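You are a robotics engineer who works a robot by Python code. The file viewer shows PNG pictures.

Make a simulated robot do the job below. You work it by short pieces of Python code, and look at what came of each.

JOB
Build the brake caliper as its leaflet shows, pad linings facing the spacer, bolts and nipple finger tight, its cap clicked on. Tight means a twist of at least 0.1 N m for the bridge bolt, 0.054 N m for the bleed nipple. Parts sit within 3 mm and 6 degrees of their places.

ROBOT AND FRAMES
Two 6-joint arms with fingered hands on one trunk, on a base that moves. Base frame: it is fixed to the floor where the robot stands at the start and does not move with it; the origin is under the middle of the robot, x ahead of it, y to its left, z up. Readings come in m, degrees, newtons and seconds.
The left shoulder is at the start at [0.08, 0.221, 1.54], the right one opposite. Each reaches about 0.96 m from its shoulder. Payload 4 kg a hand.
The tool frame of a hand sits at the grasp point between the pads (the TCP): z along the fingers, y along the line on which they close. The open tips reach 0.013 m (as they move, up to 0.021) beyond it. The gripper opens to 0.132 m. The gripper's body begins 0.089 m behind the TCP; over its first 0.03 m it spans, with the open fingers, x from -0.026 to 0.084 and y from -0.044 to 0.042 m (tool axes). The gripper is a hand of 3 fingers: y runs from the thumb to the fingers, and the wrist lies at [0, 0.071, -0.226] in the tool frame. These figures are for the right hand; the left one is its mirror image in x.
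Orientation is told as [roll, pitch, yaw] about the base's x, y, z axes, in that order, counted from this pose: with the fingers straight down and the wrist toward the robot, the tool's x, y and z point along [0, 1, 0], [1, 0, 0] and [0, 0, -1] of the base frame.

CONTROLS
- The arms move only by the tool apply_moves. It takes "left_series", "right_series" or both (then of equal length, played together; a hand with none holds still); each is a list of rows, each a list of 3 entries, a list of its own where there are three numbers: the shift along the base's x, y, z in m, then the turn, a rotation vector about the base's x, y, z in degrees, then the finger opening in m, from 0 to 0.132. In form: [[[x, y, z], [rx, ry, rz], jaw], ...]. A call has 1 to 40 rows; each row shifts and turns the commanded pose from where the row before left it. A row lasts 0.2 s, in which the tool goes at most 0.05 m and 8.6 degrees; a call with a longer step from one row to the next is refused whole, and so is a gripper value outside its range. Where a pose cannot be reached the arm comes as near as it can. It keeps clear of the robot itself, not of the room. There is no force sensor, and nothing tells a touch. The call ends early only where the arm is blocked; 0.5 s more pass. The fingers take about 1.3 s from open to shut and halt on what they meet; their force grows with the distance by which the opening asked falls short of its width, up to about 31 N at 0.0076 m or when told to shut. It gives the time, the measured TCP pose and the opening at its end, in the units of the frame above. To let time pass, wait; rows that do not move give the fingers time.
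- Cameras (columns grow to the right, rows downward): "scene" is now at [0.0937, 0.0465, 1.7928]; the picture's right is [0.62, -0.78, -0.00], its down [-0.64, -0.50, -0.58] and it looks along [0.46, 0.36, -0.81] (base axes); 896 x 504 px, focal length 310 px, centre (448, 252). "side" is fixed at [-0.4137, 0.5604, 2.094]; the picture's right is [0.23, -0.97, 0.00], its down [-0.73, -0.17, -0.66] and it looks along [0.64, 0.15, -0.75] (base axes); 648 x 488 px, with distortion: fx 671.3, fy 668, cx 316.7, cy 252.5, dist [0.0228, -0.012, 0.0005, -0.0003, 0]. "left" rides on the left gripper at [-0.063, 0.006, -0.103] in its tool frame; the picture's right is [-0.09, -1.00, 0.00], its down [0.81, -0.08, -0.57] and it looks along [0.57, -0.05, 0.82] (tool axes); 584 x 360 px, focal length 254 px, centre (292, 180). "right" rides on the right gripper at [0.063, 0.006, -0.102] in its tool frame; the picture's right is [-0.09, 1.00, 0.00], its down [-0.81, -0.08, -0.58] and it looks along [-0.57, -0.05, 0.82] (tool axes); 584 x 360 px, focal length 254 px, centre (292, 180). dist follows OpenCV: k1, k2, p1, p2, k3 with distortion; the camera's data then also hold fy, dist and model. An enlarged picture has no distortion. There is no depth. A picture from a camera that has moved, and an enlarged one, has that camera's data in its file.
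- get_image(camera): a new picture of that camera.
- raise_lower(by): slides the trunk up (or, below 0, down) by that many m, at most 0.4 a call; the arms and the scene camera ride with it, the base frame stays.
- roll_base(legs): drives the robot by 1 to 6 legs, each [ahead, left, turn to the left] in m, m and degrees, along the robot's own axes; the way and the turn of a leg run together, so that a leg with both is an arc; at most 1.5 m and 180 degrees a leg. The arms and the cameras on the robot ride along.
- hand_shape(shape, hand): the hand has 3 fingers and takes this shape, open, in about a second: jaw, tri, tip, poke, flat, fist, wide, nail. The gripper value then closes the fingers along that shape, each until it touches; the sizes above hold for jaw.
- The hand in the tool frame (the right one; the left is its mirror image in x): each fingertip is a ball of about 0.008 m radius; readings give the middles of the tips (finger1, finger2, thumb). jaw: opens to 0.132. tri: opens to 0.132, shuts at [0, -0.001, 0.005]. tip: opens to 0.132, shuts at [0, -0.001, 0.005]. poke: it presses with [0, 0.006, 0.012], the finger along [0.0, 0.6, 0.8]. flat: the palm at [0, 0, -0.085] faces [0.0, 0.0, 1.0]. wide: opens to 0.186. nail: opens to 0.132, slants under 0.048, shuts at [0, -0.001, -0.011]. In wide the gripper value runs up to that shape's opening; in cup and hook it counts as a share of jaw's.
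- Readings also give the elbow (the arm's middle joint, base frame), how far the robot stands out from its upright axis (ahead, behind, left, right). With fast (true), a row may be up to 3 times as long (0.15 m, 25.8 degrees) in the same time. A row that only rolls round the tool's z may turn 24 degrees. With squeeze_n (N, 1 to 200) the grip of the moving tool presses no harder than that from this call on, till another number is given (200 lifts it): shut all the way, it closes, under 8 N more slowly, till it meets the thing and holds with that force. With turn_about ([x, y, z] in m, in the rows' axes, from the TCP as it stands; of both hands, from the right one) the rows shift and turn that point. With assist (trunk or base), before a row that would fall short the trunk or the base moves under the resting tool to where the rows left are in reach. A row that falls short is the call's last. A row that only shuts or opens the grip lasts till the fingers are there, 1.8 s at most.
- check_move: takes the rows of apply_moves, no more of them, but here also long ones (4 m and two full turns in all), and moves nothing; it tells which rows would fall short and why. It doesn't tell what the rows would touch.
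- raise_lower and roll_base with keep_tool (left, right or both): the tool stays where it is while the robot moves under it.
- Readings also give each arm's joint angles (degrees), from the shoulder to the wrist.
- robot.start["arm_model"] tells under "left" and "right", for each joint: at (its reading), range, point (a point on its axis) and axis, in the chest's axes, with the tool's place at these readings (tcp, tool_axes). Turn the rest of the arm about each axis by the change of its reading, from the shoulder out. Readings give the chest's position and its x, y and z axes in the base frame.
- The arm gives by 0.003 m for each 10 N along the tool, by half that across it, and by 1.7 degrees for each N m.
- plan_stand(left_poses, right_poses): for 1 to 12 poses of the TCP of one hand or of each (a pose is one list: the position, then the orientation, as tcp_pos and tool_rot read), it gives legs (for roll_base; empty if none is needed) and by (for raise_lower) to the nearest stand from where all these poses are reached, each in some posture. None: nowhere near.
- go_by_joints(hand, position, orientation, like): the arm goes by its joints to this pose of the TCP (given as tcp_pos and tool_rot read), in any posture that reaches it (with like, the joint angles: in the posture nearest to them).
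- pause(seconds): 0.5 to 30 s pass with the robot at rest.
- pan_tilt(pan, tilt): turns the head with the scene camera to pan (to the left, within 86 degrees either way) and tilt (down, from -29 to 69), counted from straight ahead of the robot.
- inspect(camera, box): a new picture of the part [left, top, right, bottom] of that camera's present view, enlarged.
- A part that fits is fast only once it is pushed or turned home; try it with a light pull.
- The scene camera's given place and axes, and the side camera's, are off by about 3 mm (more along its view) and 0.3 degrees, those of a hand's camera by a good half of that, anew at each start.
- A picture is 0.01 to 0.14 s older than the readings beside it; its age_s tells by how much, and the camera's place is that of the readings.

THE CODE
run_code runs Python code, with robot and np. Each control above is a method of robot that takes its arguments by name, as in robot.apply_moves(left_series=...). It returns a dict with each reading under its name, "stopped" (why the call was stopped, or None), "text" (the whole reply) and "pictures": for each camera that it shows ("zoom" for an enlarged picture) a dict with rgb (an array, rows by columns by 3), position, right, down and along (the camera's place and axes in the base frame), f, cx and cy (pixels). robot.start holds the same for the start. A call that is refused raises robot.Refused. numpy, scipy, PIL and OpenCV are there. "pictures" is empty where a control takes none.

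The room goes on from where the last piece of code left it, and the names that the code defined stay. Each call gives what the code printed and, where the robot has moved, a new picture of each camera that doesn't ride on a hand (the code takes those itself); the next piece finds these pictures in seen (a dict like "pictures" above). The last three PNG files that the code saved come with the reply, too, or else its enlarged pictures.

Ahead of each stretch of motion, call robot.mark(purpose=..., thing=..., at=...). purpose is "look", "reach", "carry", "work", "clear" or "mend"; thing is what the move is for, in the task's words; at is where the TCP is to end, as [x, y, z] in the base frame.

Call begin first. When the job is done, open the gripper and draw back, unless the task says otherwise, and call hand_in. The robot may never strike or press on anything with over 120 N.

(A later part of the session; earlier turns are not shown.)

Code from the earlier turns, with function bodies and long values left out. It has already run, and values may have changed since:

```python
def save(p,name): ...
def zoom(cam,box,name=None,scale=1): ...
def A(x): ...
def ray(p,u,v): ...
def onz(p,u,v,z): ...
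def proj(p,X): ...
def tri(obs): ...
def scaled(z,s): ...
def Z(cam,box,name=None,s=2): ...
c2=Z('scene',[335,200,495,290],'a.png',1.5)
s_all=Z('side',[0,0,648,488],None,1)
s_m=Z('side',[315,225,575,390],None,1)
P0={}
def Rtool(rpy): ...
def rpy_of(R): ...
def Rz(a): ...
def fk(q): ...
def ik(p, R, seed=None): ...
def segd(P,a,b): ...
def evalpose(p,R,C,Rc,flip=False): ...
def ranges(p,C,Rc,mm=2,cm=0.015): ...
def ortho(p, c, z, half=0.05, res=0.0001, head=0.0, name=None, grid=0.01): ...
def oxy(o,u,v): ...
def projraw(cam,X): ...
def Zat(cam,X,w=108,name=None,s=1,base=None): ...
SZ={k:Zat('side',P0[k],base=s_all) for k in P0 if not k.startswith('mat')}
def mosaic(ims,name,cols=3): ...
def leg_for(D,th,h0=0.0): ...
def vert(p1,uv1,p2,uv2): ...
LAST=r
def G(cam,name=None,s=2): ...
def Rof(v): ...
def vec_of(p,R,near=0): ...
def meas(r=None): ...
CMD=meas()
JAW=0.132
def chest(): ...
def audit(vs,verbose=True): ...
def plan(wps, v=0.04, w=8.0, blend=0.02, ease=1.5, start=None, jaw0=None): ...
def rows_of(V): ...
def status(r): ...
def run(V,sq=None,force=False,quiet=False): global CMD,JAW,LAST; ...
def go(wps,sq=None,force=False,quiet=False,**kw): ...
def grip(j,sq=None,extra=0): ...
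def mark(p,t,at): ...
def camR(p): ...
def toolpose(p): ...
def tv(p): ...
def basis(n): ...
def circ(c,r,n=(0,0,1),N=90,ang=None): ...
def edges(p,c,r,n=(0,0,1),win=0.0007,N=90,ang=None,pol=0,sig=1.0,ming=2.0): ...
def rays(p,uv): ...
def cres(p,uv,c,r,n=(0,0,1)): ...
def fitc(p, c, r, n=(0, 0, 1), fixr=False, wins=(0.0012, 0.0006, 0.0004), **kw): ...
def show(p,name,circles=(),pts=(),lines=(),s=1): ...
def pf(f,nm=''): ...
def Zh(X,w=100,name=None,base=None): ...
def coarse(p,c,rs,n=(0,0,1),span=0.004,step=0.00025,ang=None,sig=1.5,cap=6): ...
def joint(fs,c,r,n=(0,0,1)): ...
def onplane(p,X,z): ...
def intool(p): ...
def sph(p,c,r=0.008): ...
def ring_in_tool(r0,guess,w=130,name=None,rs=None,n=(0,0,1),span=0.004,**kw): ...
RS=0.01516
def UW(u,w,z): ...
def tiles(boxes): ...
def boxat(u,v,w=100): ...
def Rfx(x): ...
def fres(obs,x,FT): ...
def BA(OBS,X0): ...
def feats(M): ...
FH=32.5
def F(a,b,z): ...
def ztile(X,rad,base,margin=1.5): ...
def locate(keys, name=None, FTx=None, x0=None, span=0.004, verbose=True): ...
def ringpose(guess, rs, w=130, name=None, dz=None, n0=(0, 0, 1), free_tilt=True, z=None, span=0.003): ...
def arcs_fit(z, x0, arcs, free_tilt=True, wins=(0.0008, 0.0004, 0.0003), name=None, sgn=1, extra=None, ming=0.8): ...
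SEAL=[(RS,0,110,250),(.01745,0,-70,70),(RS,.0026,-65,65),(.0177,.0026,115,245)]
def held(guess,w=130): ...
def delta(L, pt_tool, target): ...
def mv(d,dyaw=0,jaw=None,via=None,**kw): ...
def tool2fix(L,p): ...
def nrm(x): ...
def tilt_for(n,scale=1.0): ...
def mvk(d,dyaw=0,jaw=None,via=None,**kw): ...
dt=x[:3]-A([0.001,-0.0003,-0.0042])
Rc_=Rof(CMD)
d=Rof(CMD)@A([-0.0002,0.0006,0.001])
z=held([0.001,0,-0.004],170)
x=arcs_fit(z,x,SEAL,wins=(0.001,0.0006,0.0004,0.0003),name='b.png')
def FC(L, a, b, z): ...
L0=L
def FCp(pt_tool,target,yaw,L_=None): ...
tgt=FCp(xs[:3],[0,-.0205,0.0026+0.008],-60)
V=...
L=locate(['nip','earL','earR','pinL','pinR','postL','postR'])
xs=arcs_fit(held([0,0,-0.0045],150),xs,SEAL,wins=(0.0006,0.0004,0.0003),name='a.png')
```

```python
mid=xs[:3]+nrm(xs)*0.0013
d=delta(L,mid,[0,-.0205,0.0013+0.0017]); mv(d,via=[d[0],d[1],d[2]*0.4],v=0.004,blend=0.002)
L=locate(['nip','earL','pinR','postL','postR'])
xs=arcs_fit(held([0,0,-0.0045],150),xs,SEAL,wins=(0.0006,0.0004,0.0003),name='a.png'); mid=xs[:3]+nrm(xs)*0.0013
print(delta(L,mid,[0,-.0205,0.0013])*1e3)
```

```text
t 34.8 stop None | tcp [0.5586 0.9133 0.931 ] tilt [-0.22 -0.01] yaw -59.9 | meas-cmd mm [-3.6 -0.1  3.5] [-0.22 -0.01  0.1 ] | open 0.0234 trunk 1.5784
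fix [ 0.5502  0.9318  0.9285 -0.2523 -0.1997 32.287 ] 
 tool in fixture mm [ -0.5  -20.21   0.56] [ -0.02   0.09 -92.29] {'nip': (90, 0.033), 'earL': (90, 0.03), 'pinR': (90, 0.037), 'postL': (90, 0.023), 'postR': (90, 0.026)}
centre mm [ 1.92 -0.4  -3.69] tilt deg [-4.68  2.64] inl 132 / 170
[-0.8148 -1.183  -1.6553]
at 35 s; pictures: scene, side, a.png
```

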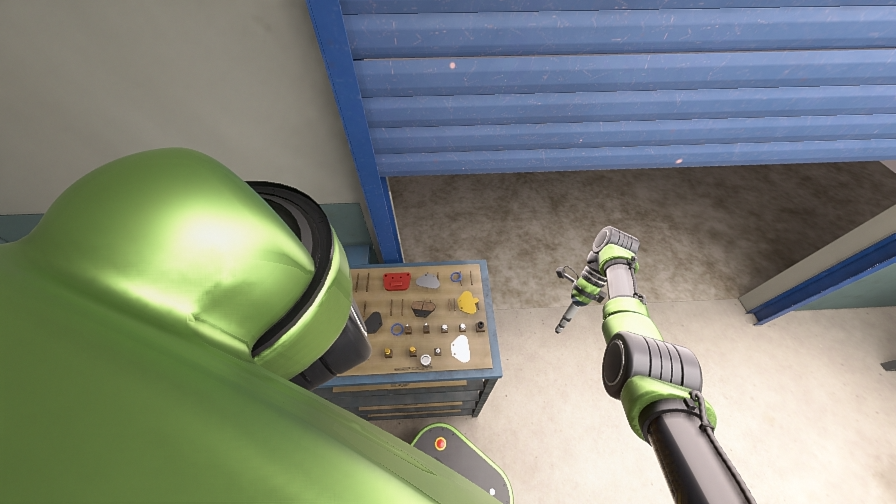

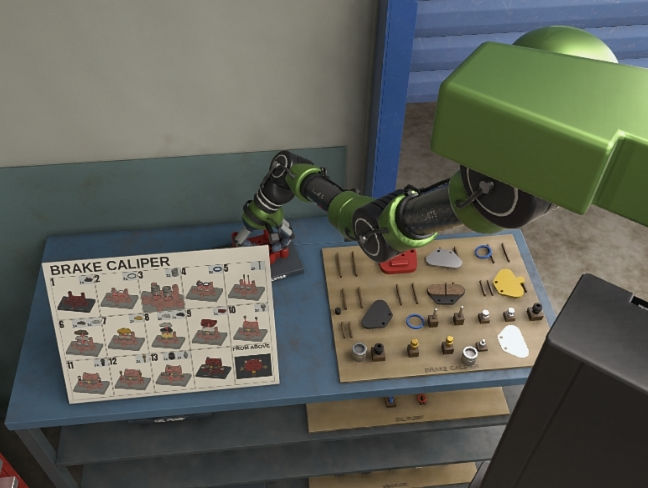

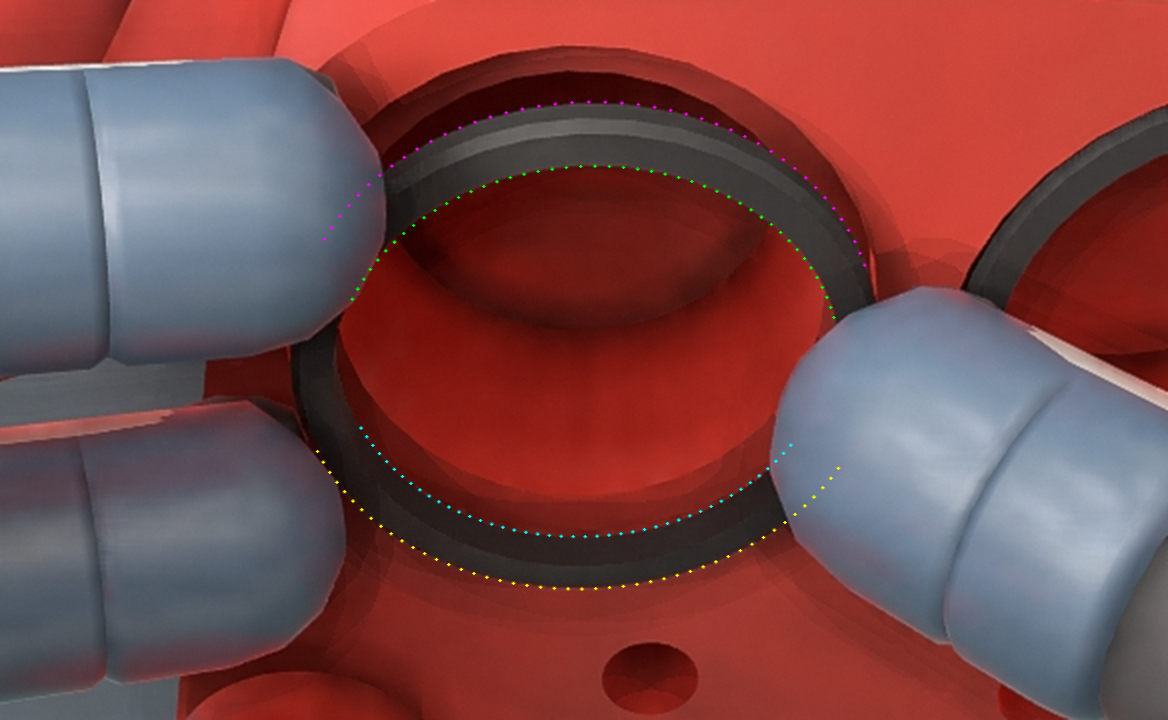

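```python
LOG=[]
def nudge(d,n=2,jaw=None,sq=None):
    j=JAW if jaw is None else jaw
    return run(np.array([np.r_[CMD[:3]+A(d)*min(1,(i+1)/max(n-1,1)),CMD[3:],j] for i in range(n)]),sq)
def logmove(L1_,L2_):
    c=Rz(-FH)@(L2_['cmd']-L1_['cmd'])[:3]*1e3; a=(L2_['p']-L1_['p'])*1e3; print('cmd',c.round(2),'actual',a.round(2),'err',(a-c).round(2)); LOG.append((L1_['cmd'],L2_['cmd'],c,a))
d=delta(L,mid,[0,-.0205,0.0013+0.0007]); Lp=L; nudge(d)
L=locate(['nip','earL','pinR','postL','postR']); logmove(Lp,L)
xs=arcs_fit(held([0,0,-0.0045],150),xs,SEAL,wins=(0.0006,0.0004,0.0003),name='a.png'); mid=xs[:3]+nrm(xs)*0.0013
print(delta(L,mid,[0,-.0205,0.0013])*1e3)
```

```text
t 35.6 stop None | tcp [0.5604 0.9121 0.9288] tilt [-0.22 -0.01] yaw -59.9 | meas-cmd mm [-1.  -0.1  2.2] [-0.22 -0.01  0.1 ] | open 0.0234 trunk 1.5784
fix [ 0.5506  0.9303  0.9288 -0.1513 -0.0634 32.4565] 
 tool in fixture mm [ -1.47 -21.05  -0.9 ] [ -0.02   0.09 -92.29] {'nip': (90, 0.034), 'earL': (90, 0.031), 'pinR': (90, 0.037), 'postL': (70, 0.027), 'postR': (90, 0.024)}
cmd [-1.32 -0.56 -0.96] actual [-0.96 -0.84 -1.46] err [ 0.36 -0.29 -0.51]
centre mm [ 1.86 -0.32 -3.72] tilt deg [-4.12  2.25] inl 127 / 171
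[-0.4573  0.1302 -0.2179]
at 36 s; pictures: scene, side, a.png
```

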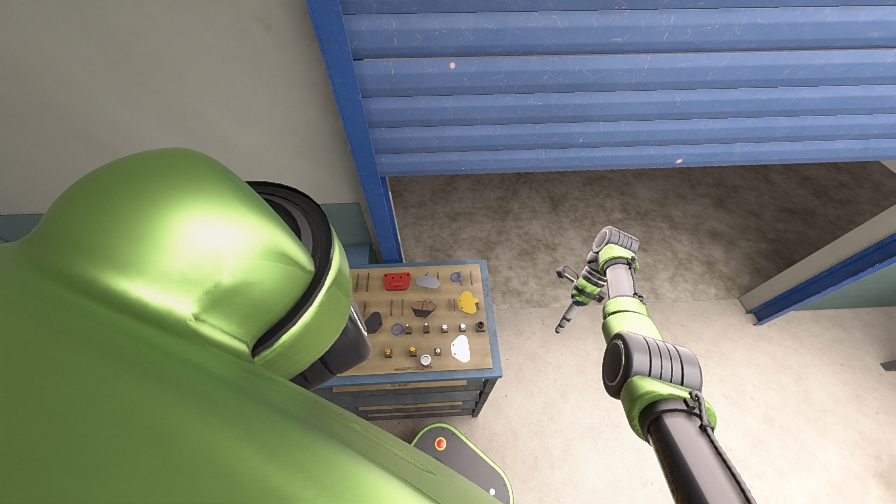

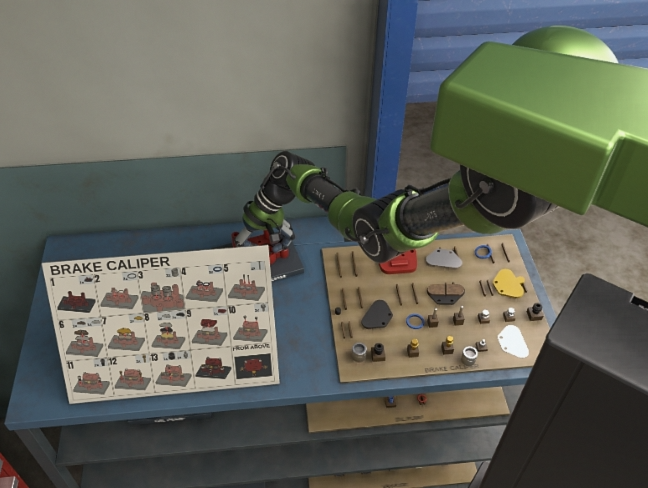

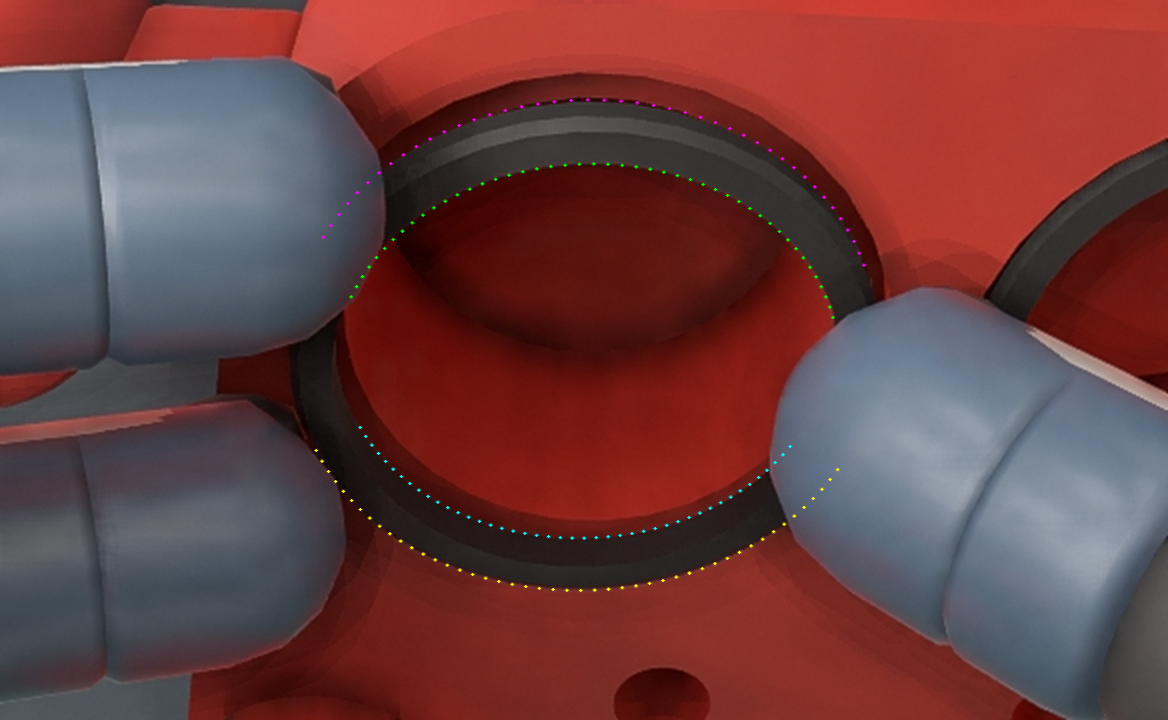

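```python
mark('clear','piston seal',CMD)
d=A([-0.0002,0.0001,0]); run(np.array([np.r_[CMD[:3]+d,CMD[3:],0.0],np.r_[CMD[:3]+d,CMD[3:],0.034]]))
Lp=L; L=locate(['nip','earL','pinR','postL','postR']); logmove(Lp,L); L0=L
z=held([0,0,0],200); x=arcs_fit(z,[0.0015,-0.0005,-0.0015,0,0],[(RS,0,0,360)],wins=(0.001,0.0005,0.0003),name='a.png'); print('seal in fixture',tool2fix(L,x[:3])*1e3)
```

```text
t 36.8 stop None | tcp [0.5604 0.9119 0.9289] tilt [-0.22 -0.01] yaw -59.9 | meas-cmd mm [-0.8 -0.4  2.3] [-0.22 -0.01  0.1 ] | open 0.0342 trunk 1.5784
fix [ 0.5506  0.9303  0.9288 -0.1484 -0.0635 32.4642] 
 tool in fixture mm [ -1.7  -21.31  -0.83] [ -0.03   0.1  -92.3 ] {'nip': (90, 0.029), 'earL': (90, 0.028), 'pinR': (90, 0.035), 'postL': (90, 0.019), 'postR': (90, 0.024)}
cmd [-0.11  0.19  0.  ] actual [-0.23 -0.25  0.07] err [-0.12 -0.45  0.07]
centre mm [ 1.2  -0.46 -1.17] tilt deg [-0.   -0.01] inl 103 / 110
seal in fixture [ -0.4776 -20.897    0.3354]
at 37 s; pictures: scene, side, a.png
```

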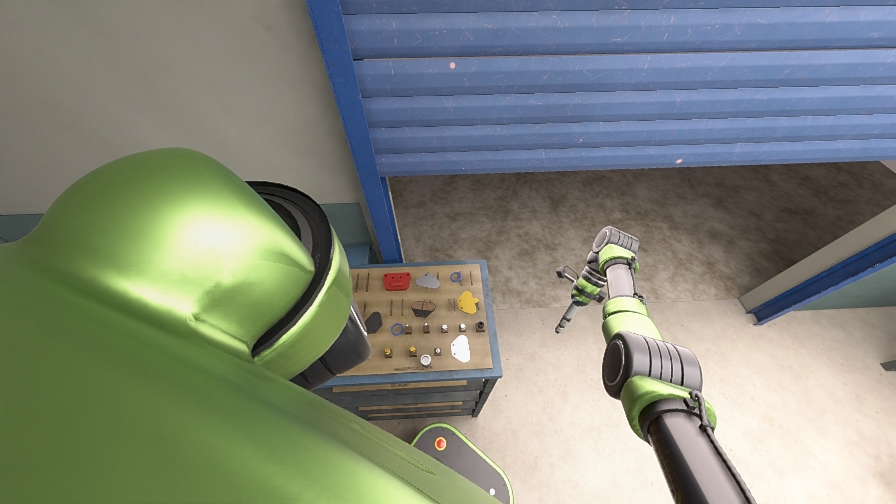

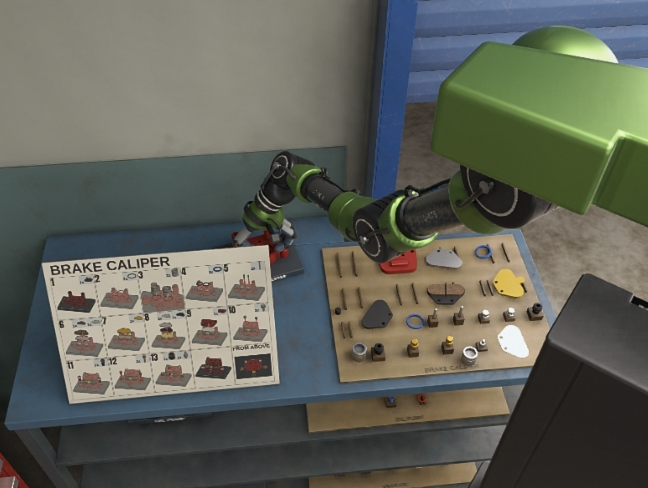

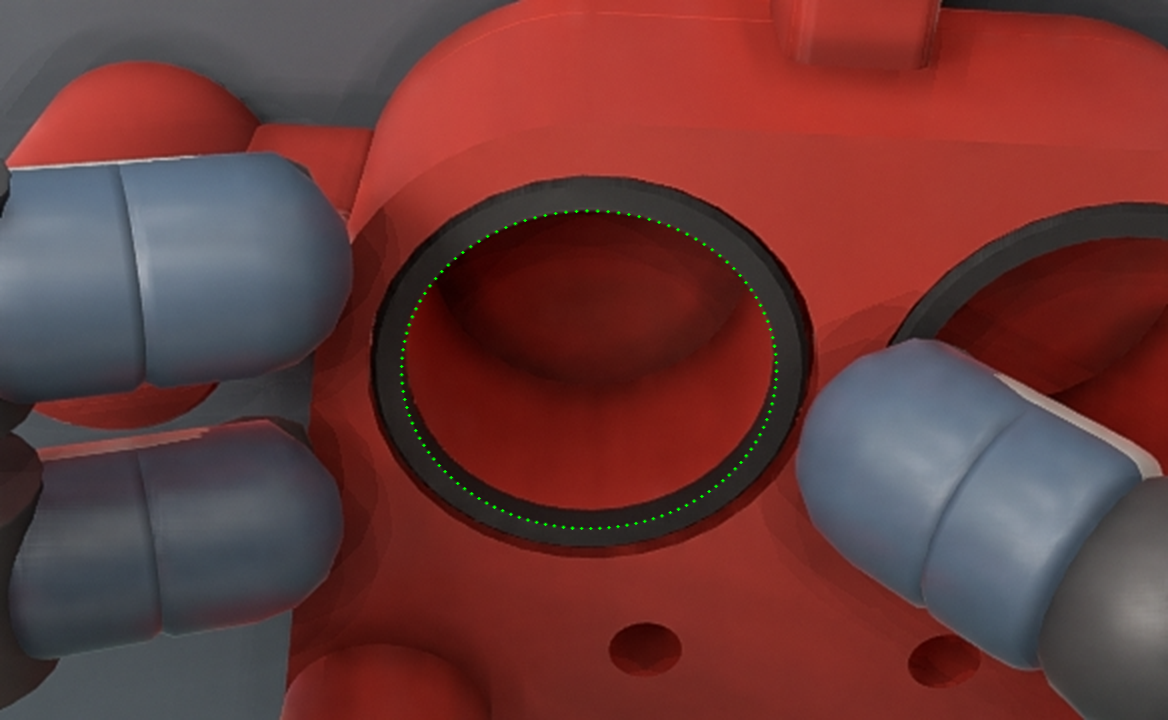

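```python
def margins(p,ys=range(-180,180,10),tilt=(0,0)):
    C,Rc=chest(); s=''
    for y in ys:
        e=evalpose(A(p),Rof([0,0,0,*tilt,y]),C,Rc); s+=' %d:'%y+('R' if e is None else '%d%s%s'%(e[1],'+' if e[0][6]>0 else '-','c' if e[2]<0.02 else ''))
    print(s)
for k in ['pist1','pist2','boot1','boot2','pin1','pin2']:
    print(k); margins(P0[k]-[0,0,0.008])
g=G('scene'); m1=Zat('scene',P0['gp1'],150,'a.png',1.5,base=g)
```

```text
pist1
 -180:14+ -170:16+ -160:18+ -150:21+ -140:20+ -130:0+ -120:5- -110:24- -100:35- -90:36- -80:37- -70:38- -60:34- -50:27- -40:21- -30:15- -20:9- -10:4- 0:0- 10:-3- 20:-6- 30:-8- 40:-10- 50:-11- 60:-10+ 70:-10+ 80:-8+ 90:-5+ 100:-2+ 110:1+ 120:5+ 130:10+ 140:14+ 150:13+ 160:13+ 170:13+
pist2
 -180:15- -170:27- -160:29- -150:30- -140:32- -130:33- -120:31- -110:24- -100:18- -90:12- -80:7- -70:3- -60:0- -50:-3- -40:-6- -30:-8- -20:-9- -10:-10- 0:-9+ 10:-8+ 20:-6+ 30:-4+ 40:-1+ 50:2+ 60:7+ 70:12+ 80:17+ 90:23+ 100:30+ 110:34+ 120:32+ 130:30+ 140:29+ 150:28+ 160:19+ 170:-5+
boot1
 -180:29+ -170:11+ -160:-6- -150:13- -140:31- -130:42- -120:43- -110:45- -100:41- -90:34- -80:28- -70:21- -60:16- -50:11- -40:6- -30:2- -20:-1- -10:-3- 0:-5- 10:-6- 20:-7+ 30:-6+ 40:-5+ 50:-3+ 60:0+ 70:2+ 80:6+ 90:11+ 100:16+ 110:22+ 120:28+ 130:35+ 140:42+ 150:44+ 160:43+ 170:42+
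boot2
 -180:0- -170:16- -160:31- -150:45- -140:56- -130:51- -120:45- -110:39- -100:33- -90:28- -80:24- -70:21- -60:18- -50:16- -40:16- -30:14- -20:R -10:R 0:R 10:R 20:R 30:16+ 40:16+ 50:18+ 60:20+ 70:24+ 80:28+ 90:33+ 100:38+ 110:44+ 120:50+ 130:56+ 140:46+ 150:33+ 160:18+ 170:1+
pin1
 -180:13+ -170:-5+ -160:7- -150:24- -140:33- -130:34- -120:35- -110:36- -100:29- -90:23- -80:16- -70:10- -60:5- -50:0- -40:-4- -30:-8- -20:-11- -10:-13- 0:-15- 10:-15- 20:-15+ 30:-14+ 40:-11+ 50:-9+ 60:-5+ 70:-1+ 80:3+ 90:9+ 100:14+ 110:21+ 120:27+ 130:34+ 140:36+ 150:34+ 160:34+ 170:29+
pin2
 -180:-7+ -170:10- -160:26- -150:35- -140:36- -130:37- -120:36- -110:29- -100:22- -90:15- -80:9- -70:4- -60:0- -50:-4- -40:-8- -30:-11- -20:-13- -10:-15- 0:-15- 10:-15+ 20:-13+ 30:-11+ 40:-8+ 50:-4+ 60:0+ 70:4+ 80:9+ 90:15+ 100:22+ 110:29+ 120:36+ 130:37+ 140:36+ 150:35+ 160:26+ 170:10+
at 37 s; pictures: a.png
```

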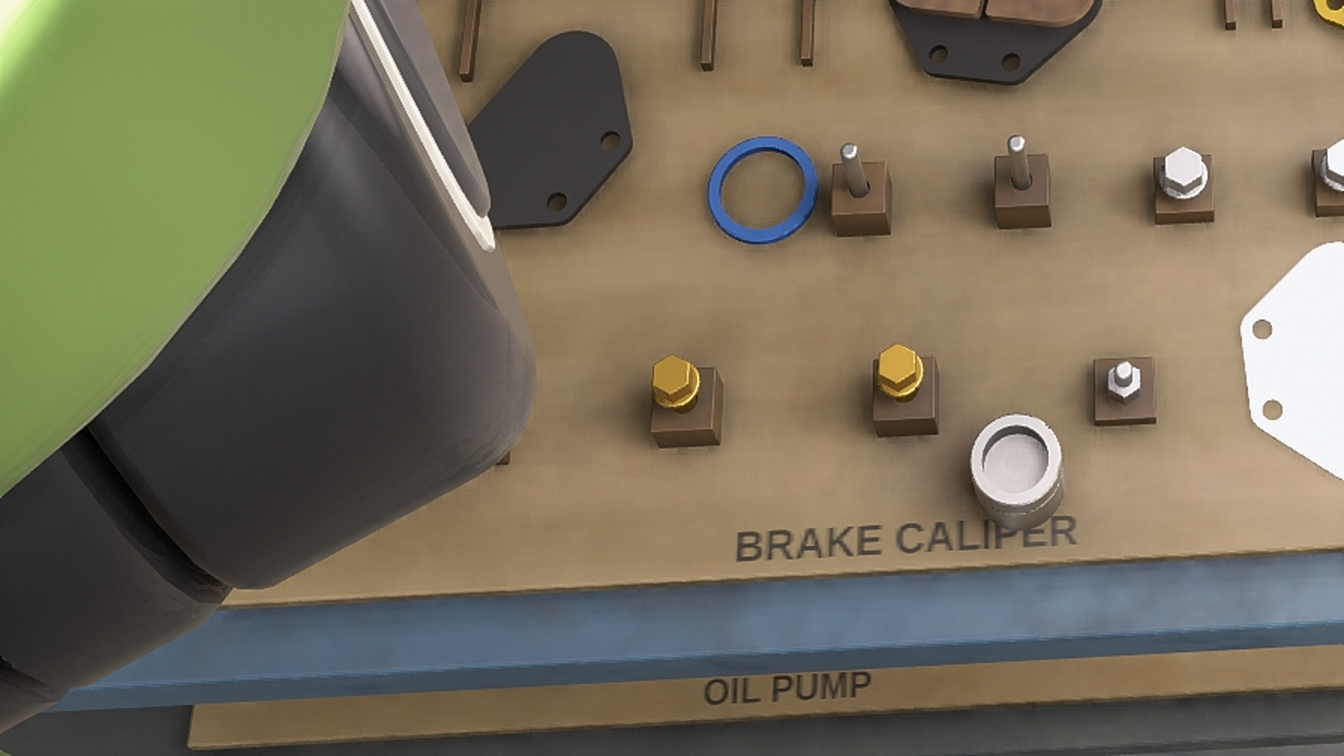

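```python
s_m3=None
X,e=tri([(s_m,110,348.5),(c2,166,528)]); print('pist1',X,e); X2,e=tri([(s_m,159.5,340.5),(c2,247,552)]); print('sl1',X2,e)
mark('reach','piston',[0.351,0.652,0.915])
V=plan([(CMD[0],CMD[1],0.99,-60),(*UW(0.74,0.52,1.0),-55),(0.352,0.652,0.965,-35)],blend=0.07,v=0.045)
print(len(V),audit(V)); run(V)
def shape(s):
    global LAST,JAW
    LAST=robot.hand_shape(shape=s,hand='left'); JAW=0.132; status(LAST)
shape('jaw')
v5=G('left','a.png'); print(tv(v5))
```

```text
pist1 [0.3506 0.6526 0.924 ] [0.0002, 0.0002]
sl1 [0.3609 0.6134 0.9328] [0.0007, 0.0007]
11 {'joint': (10.993, 8), 'elbow': (49.426, 0), 'leaf': (0.102, 0), 'camleaf': (0.091, 2), 'post': (0.053, 4), 'wall': (0.062, 0)}
t 40.1 stop None | tcp [0.3495 0.6505 0.9685] tilt [ 0.13 -0.34] yaw -35.0 | meas-cmd mm [-2.5 -1.5  3.5] [ 0.13 -0.34  0.  ] | open 0.0341 trunk 1.578
t 41.0 stop None | tcp [0.3501 0.6504 0.9668] tilt [ 0.13 -0.34] yaw -35.0 | meas-cmd mm [-1.9 -1.6  1.8] [ 0.13 -0.34  0.  ] | open 0.1295 trunk 1.578
[  0.3499   0.6503   0.9676   0.1485  -0.2508 -35.1119]
at 41 s; pictures: scene, side, a.png
```

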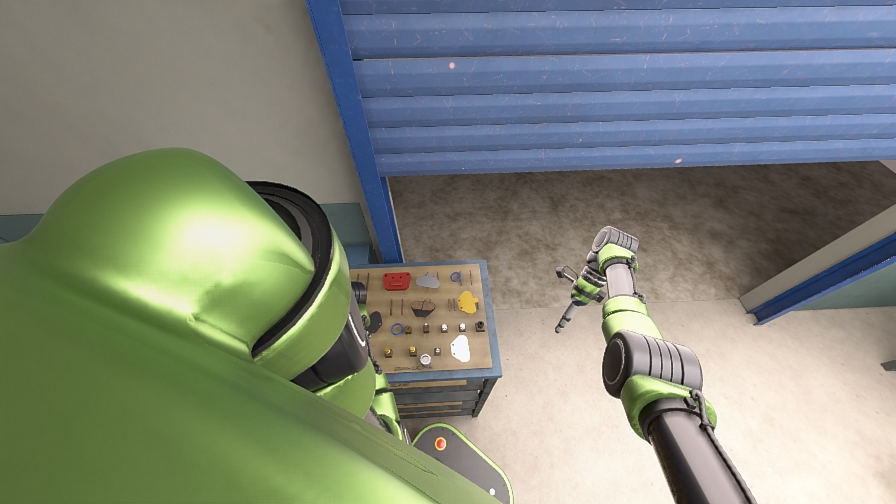

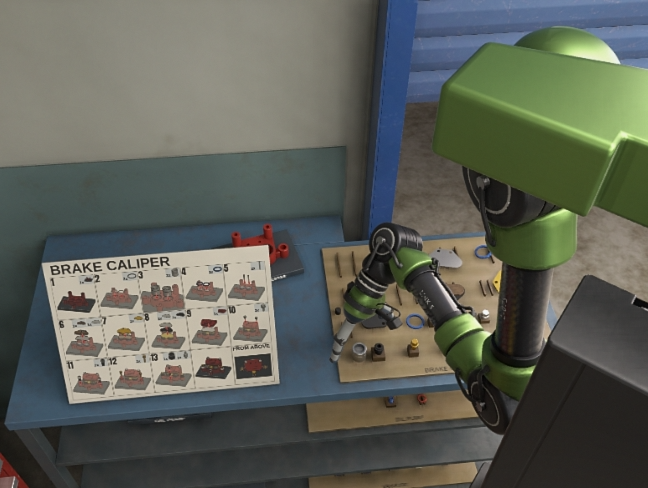

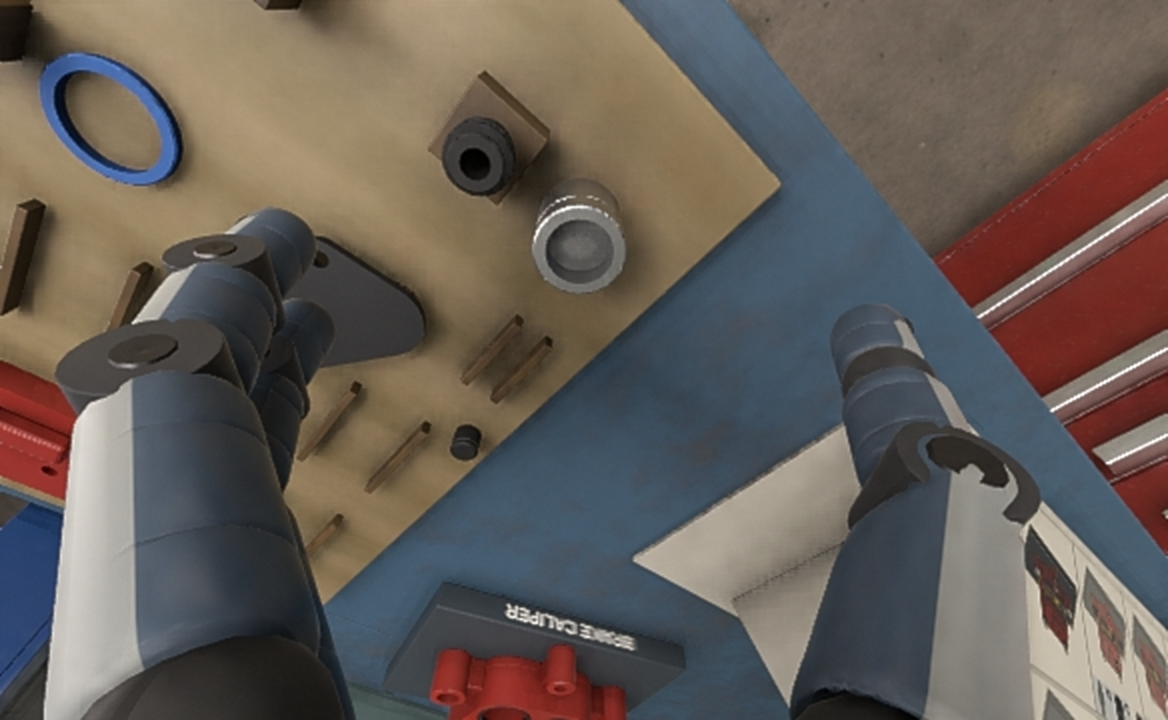

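```python
z5=Z('left',boxat(289,118,110),None,1); c5_sl=Z('left',boxat(243,72,120),None,1); c5_boot=Z('left',boxat(55,60,130),None,1)
c=onz(v5,289.5,124,0.917); c=coarse(z5,c,[0.0105,0.0142],span=0.002)
fi=fitc(z5,c,0.0105,wins=(0.001,0.0005,0.0003)); pf(fi); fo=fitc(z5,fi['c'],0.0145,wins=(0.0012,0.0005,0.0003),ang=np.arange(-30,130,3.)); pf(fo)
show(scaled(z5,2),'a.png',[(fi['c'],fi['r']),(fi['c'],0.015),(fi['c']-[0,0,0.0295],0.015)])
p=SZ['pist1']; c=coarse(p,[0.3506,0.6526,0.924],[0.0105,0.0142],span=0.002); a=fitc(p,c,0.0105,wins=(0.001,0.0006)); pf(a,'side')
show(scaled(p,2),'b.png',[(a['c'],a['r']),(a['c'],0.015),(a['c']-[0,0,0.0295],0.015)]);
```

```text
[0.3526 0.6519 0.917 ] r 11.07 mm 90 90 sd 0.029
 [0.3523 0.6518 0.917 ] r 14.84 mm 34 45 sd 0.059
side [0.3526 0.6526 0.924 ] r 10.90 mm 90 90 sd 0.055
at 41 s; pictures: a.png, b.png
```

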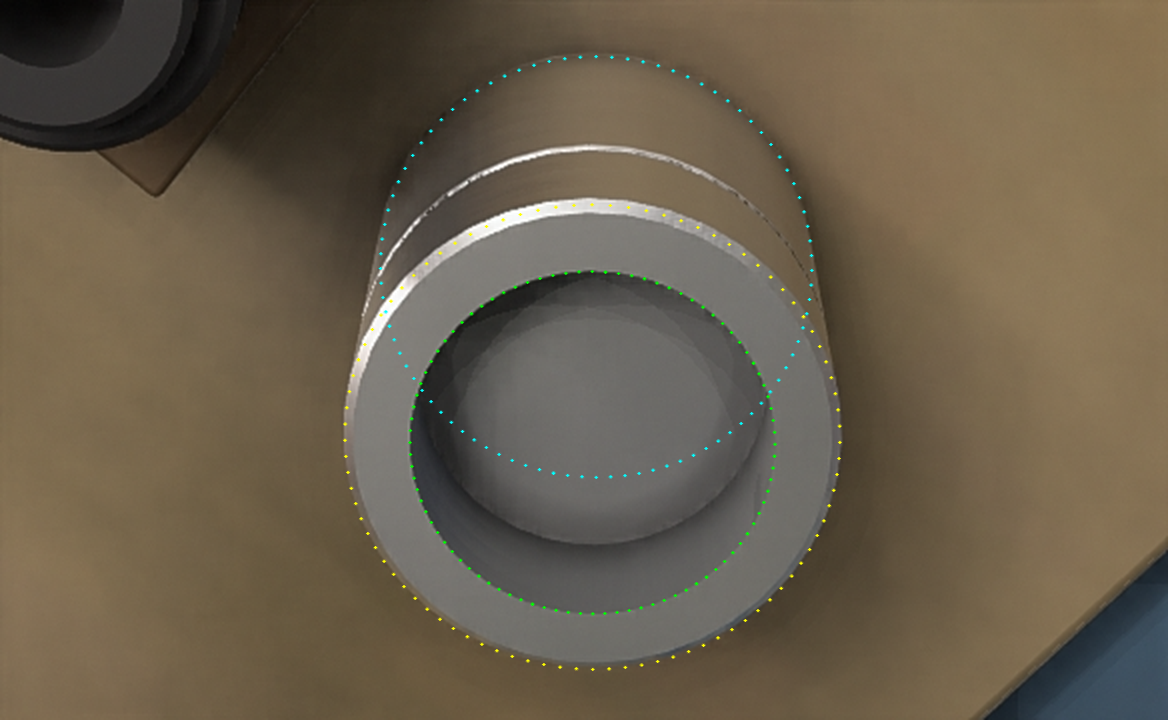

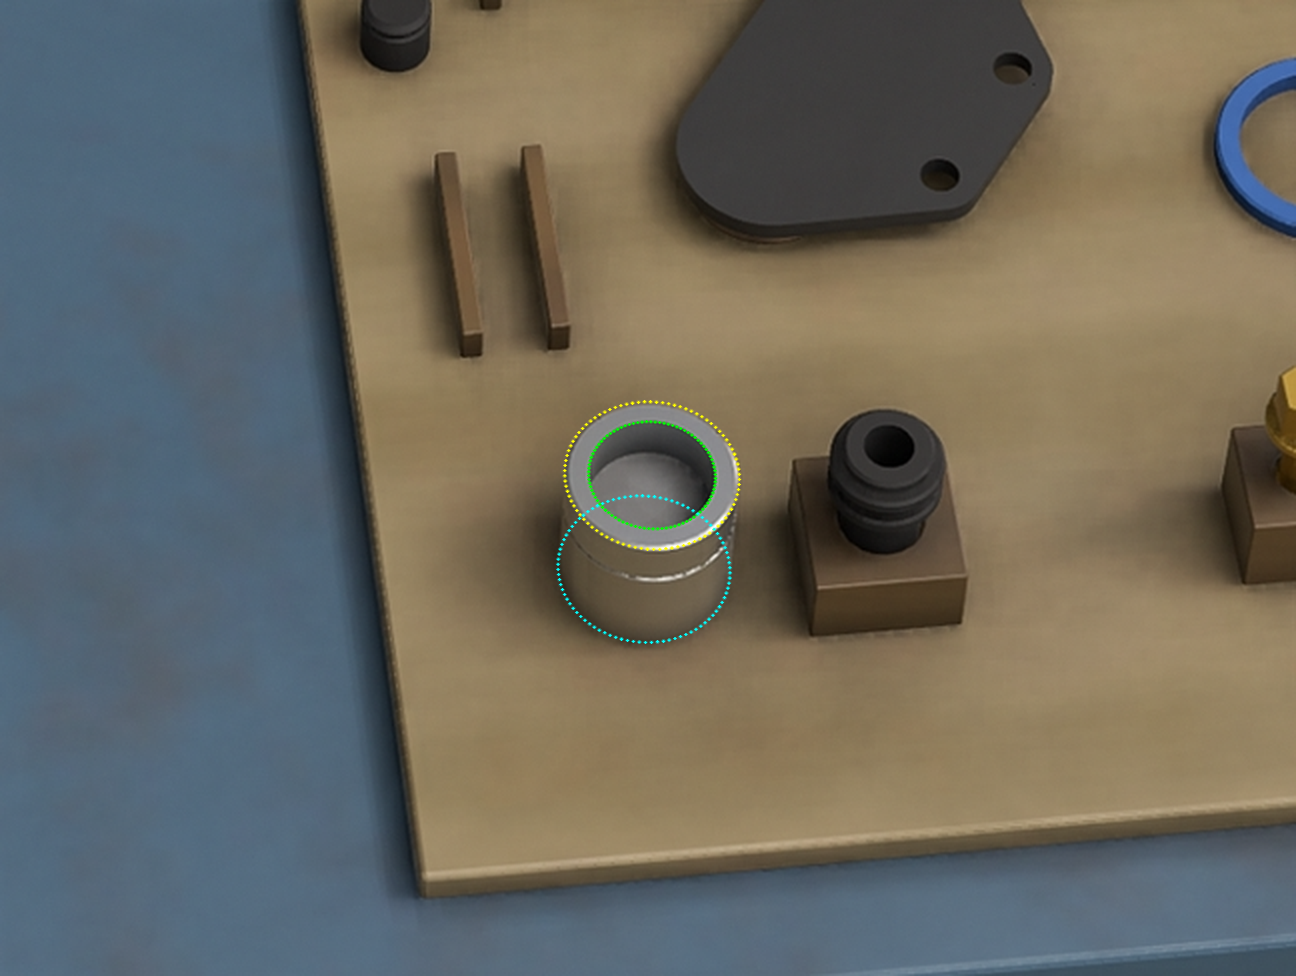

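```python
XO=A([0.0012,-0.0004,0])   # where the hand's middle lies in the camera-derived tool frame
def aim(Xw,pic,pt_tool,yaw,tilt=(0,0)):
    off=(tv(pic)-CMD)[:3]; return A(Xw)-Rof([0,0,0,*tilt,yaw])@A(pt_tool)-off
f=fitc(z5,fi['c'],0.011,fixr=True,wins=(0.0004,)); pf(f)
pg=aim(f['c'],v5,XO+[0,0,0.002],-17)
V=plan([(pg[0],pg[1],pg[2]+0.032,-24,0.042),(pg[0],pg[1],pg[2]+0.016,-17,0.04)],v=0.015,blend=0.01); print(len(V),audit(V)); run(V)
print(LAST['left_fingertips'])
z=held([0.001,0,0.018],200); PIS=[(0.011,0,0,360)]
x=arcs_fit(z,[*coarse(z,[0.001,0,0.018],[0.011,0.0145]),0,0],PIS,free_tilt=False,name='a.png'); G('left','b.png');
```

```text
[0.3524 0.6516 0.918 ] r 11.00 mm 89 89 sd 0.029
7 {'joint': (5.216, 6), 'elbow': (103.948, 6), 'leaf': (0.113, 6), 'camleaf': (0.214, 0), 'post': (0.218, 6), 'wall': (0.297, 6)}
t 43.1 stop None | tcp [0.3529 0.6516 0.9343] tilt [0.15 0.16] yaw -17.1 | meas-cmd mm [-1.6 -0.4  0.9] [ 0.15  0.16 -0.1 ] | open 0.0436 trunk 1.578
[[-0.0125, 0.0288, 0.0052], [0.0115, 0.0288, 0.0051], [0.0003, -0.0302, 0.0043]]
centre mm [ 0.18 -0.17 17.36] tilt deg [0. 0.] inl 120 / 122
at 43 s; pictures: scene, side, a.png, b.png
```

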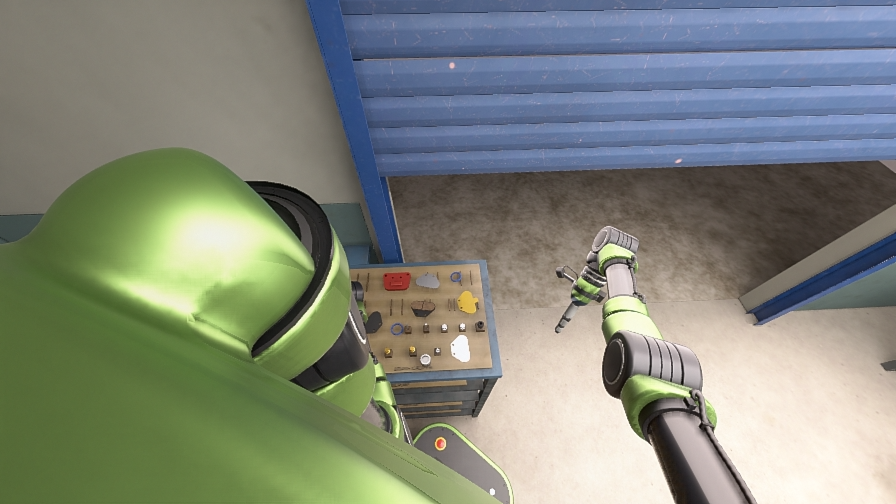

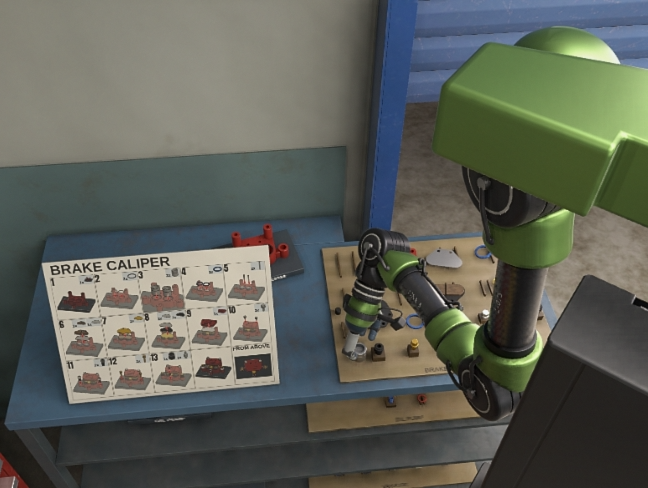

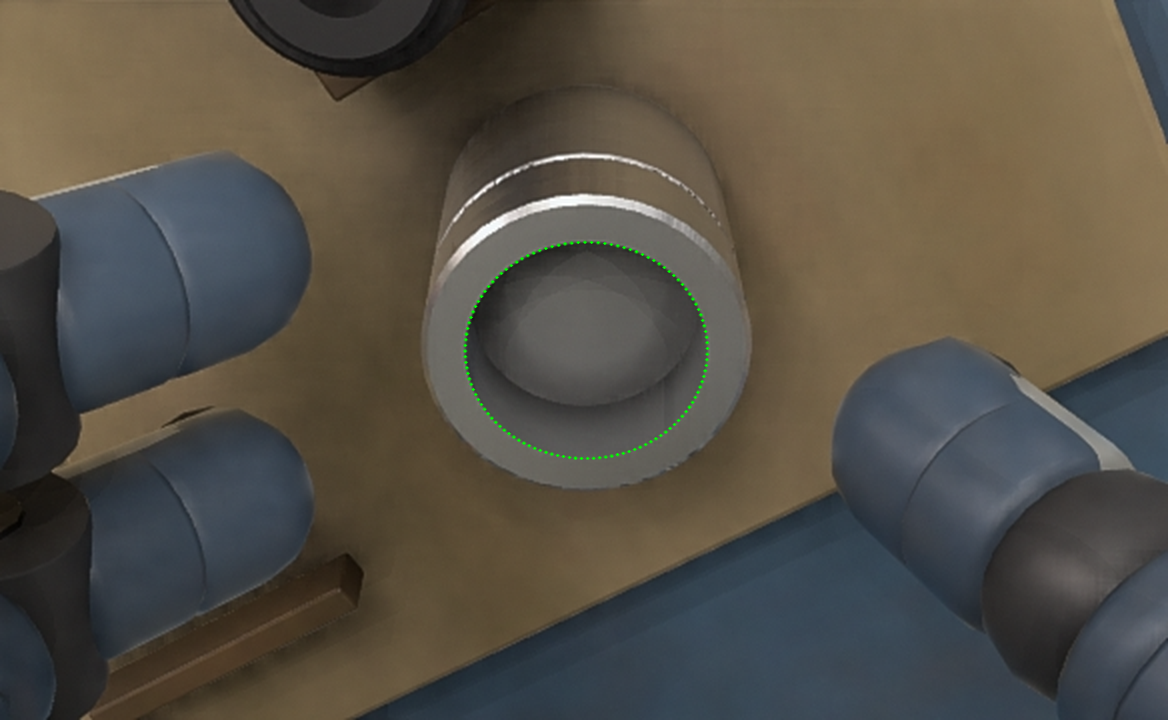

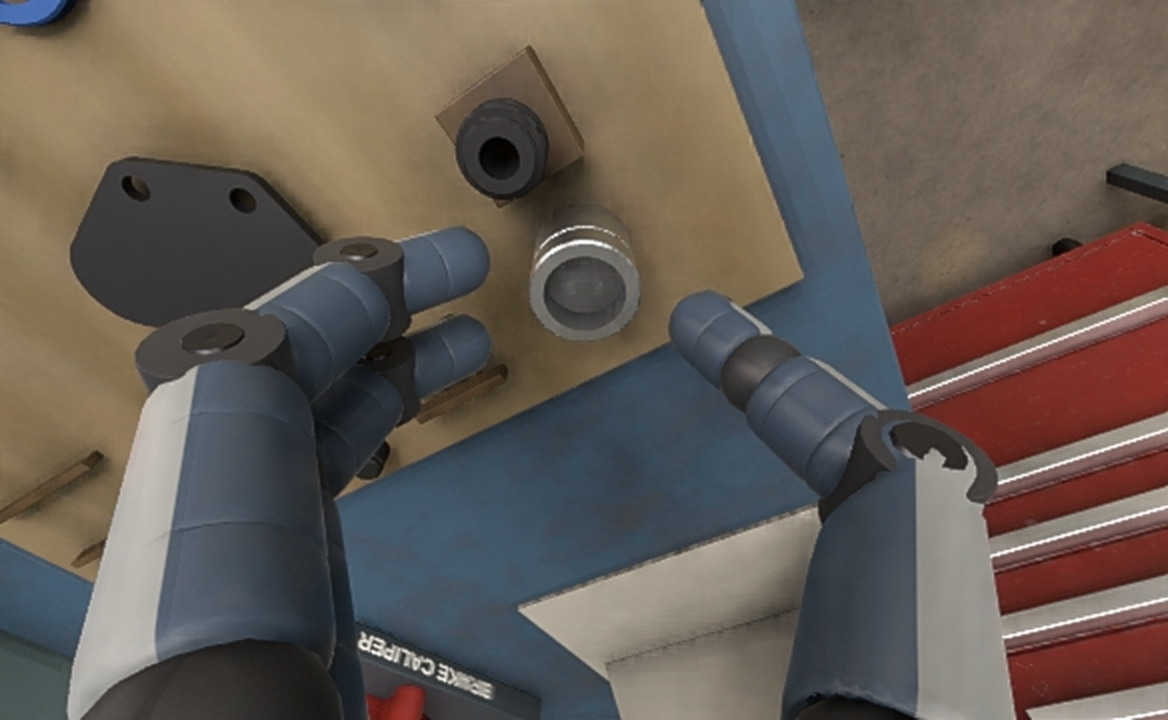

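```python
dt=x[:3]-(XO+[0,0,0.0015]); d=Rof(CMD)@dt
V=plan([(*(CMD[:3]+d*[1,1,0.5]),CMD[5]),(*(CMD[:3]+d),CMD[5])],v=0.008,blend=0.004); V=np.r_[V,[V[-1]],[np.r_[V[-1][:6],0.0]]]
run(V,sq=15); print(LAST['left_fingertips'])
z=held([0.001,0,0.0015],200); x=arcs_fit(z,[*coarse(z,[0.001,0,0.0015],[0.011,0.0145]),0,0],PIS,name='a.png')
```

```text
t 45.7 stop None | tcp [0.3524 0.6497 0.9189] tilt [0.15 0.16] yaw -17.1 | meas-cmd mm [-2.  -1.3  1.4] [ 0.15  0.16 -0.1 ] | open 0.0233 trunk 1.578
[[-0.0118, 0.0166, 0.0049], [0.0128, 0.0215, 0.0053], [-0.0008, -0.0179, 0.0032]]
centre mm [2.52 3.58 0.64] tilt deg [-1.02 -2.29] inl 121 / 122
at 46 s; pictures: scene, side, a.png
```

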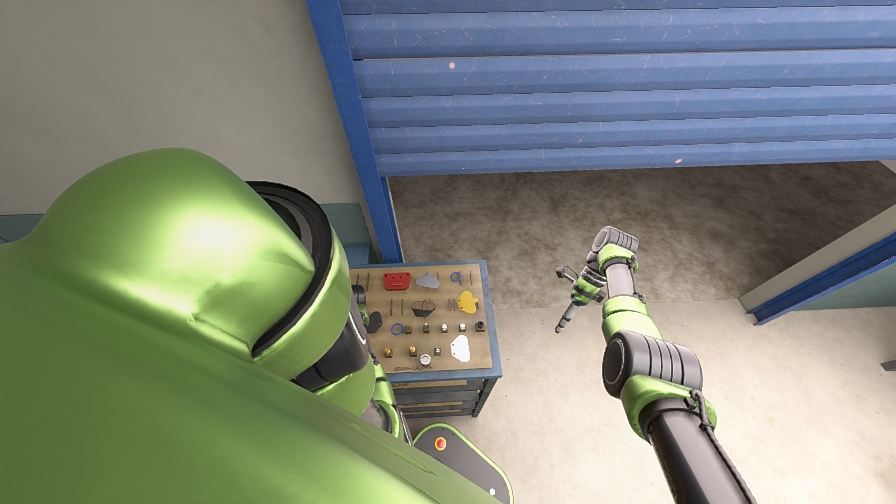

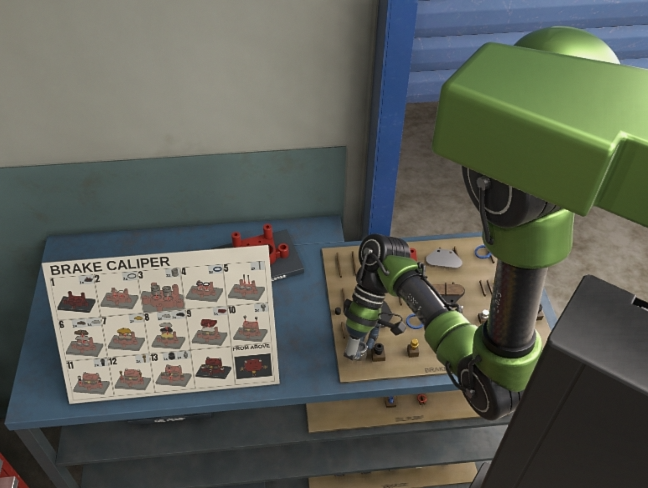

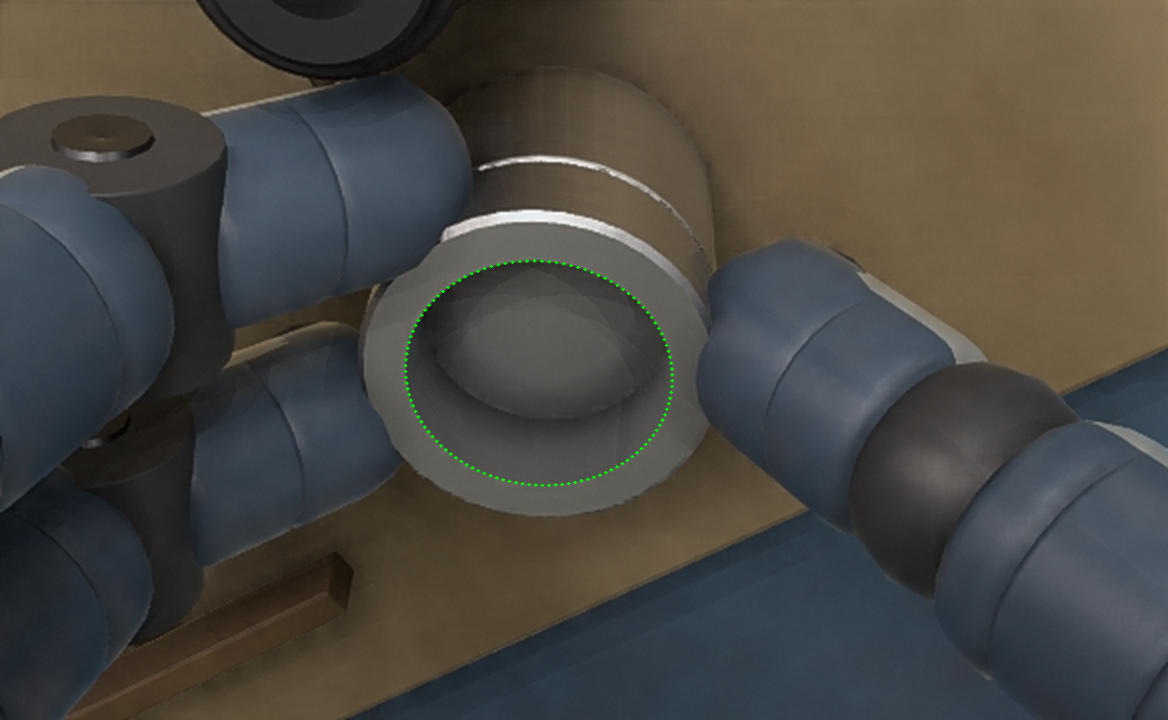

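```python
mark('carry','piston',F(0,0.0205,0.01))
go([(CMD[0],CMD[1],CMD[2]+0.025,-19),(CMD[0]+0.01,CMD[1],0.975,-32)],v=0.02); print(LAST['left_fingertips'])
z=held([0.001,0.002,0.006],200); x=arcs_fit(z,[*coarse(z,x[:3],[0.011,0.0145]),*x[3:]],PIS)
def pshow(z,x,name): 
    n=nrm(x); show(scaled(z,2),name,[(x[:3],0.011,n),(x[:3]+n*0.0295,0.015,n),(x[:3]+n*0.0005,0.015,n)])
pshow(z,x,'a.png')
Zat('side',CMD[:3],108,'b.png',2,base=s_all);
```

```text
t 47.3 stop None | tcp [0.3623 0.65   0.9765] tilt [0.02 0.22] yaw -31.6 | meas-cmd mm [-2.1 -1.   1.5] [0.02 0.22 0.4 ] | open 0.0231 trunk 1.578
[[-0.0118, 0.0166, 0.0049], [0.0128, 0.0215, 0.0053], [-0.0008, -0.0179, 0.0032]]
centre mm [2.52 3.4  0.71] tilt deg [-1.05 -2.32] inl 117 / 122
at 47 s; pictures: scene, side, a.png, b.png
```

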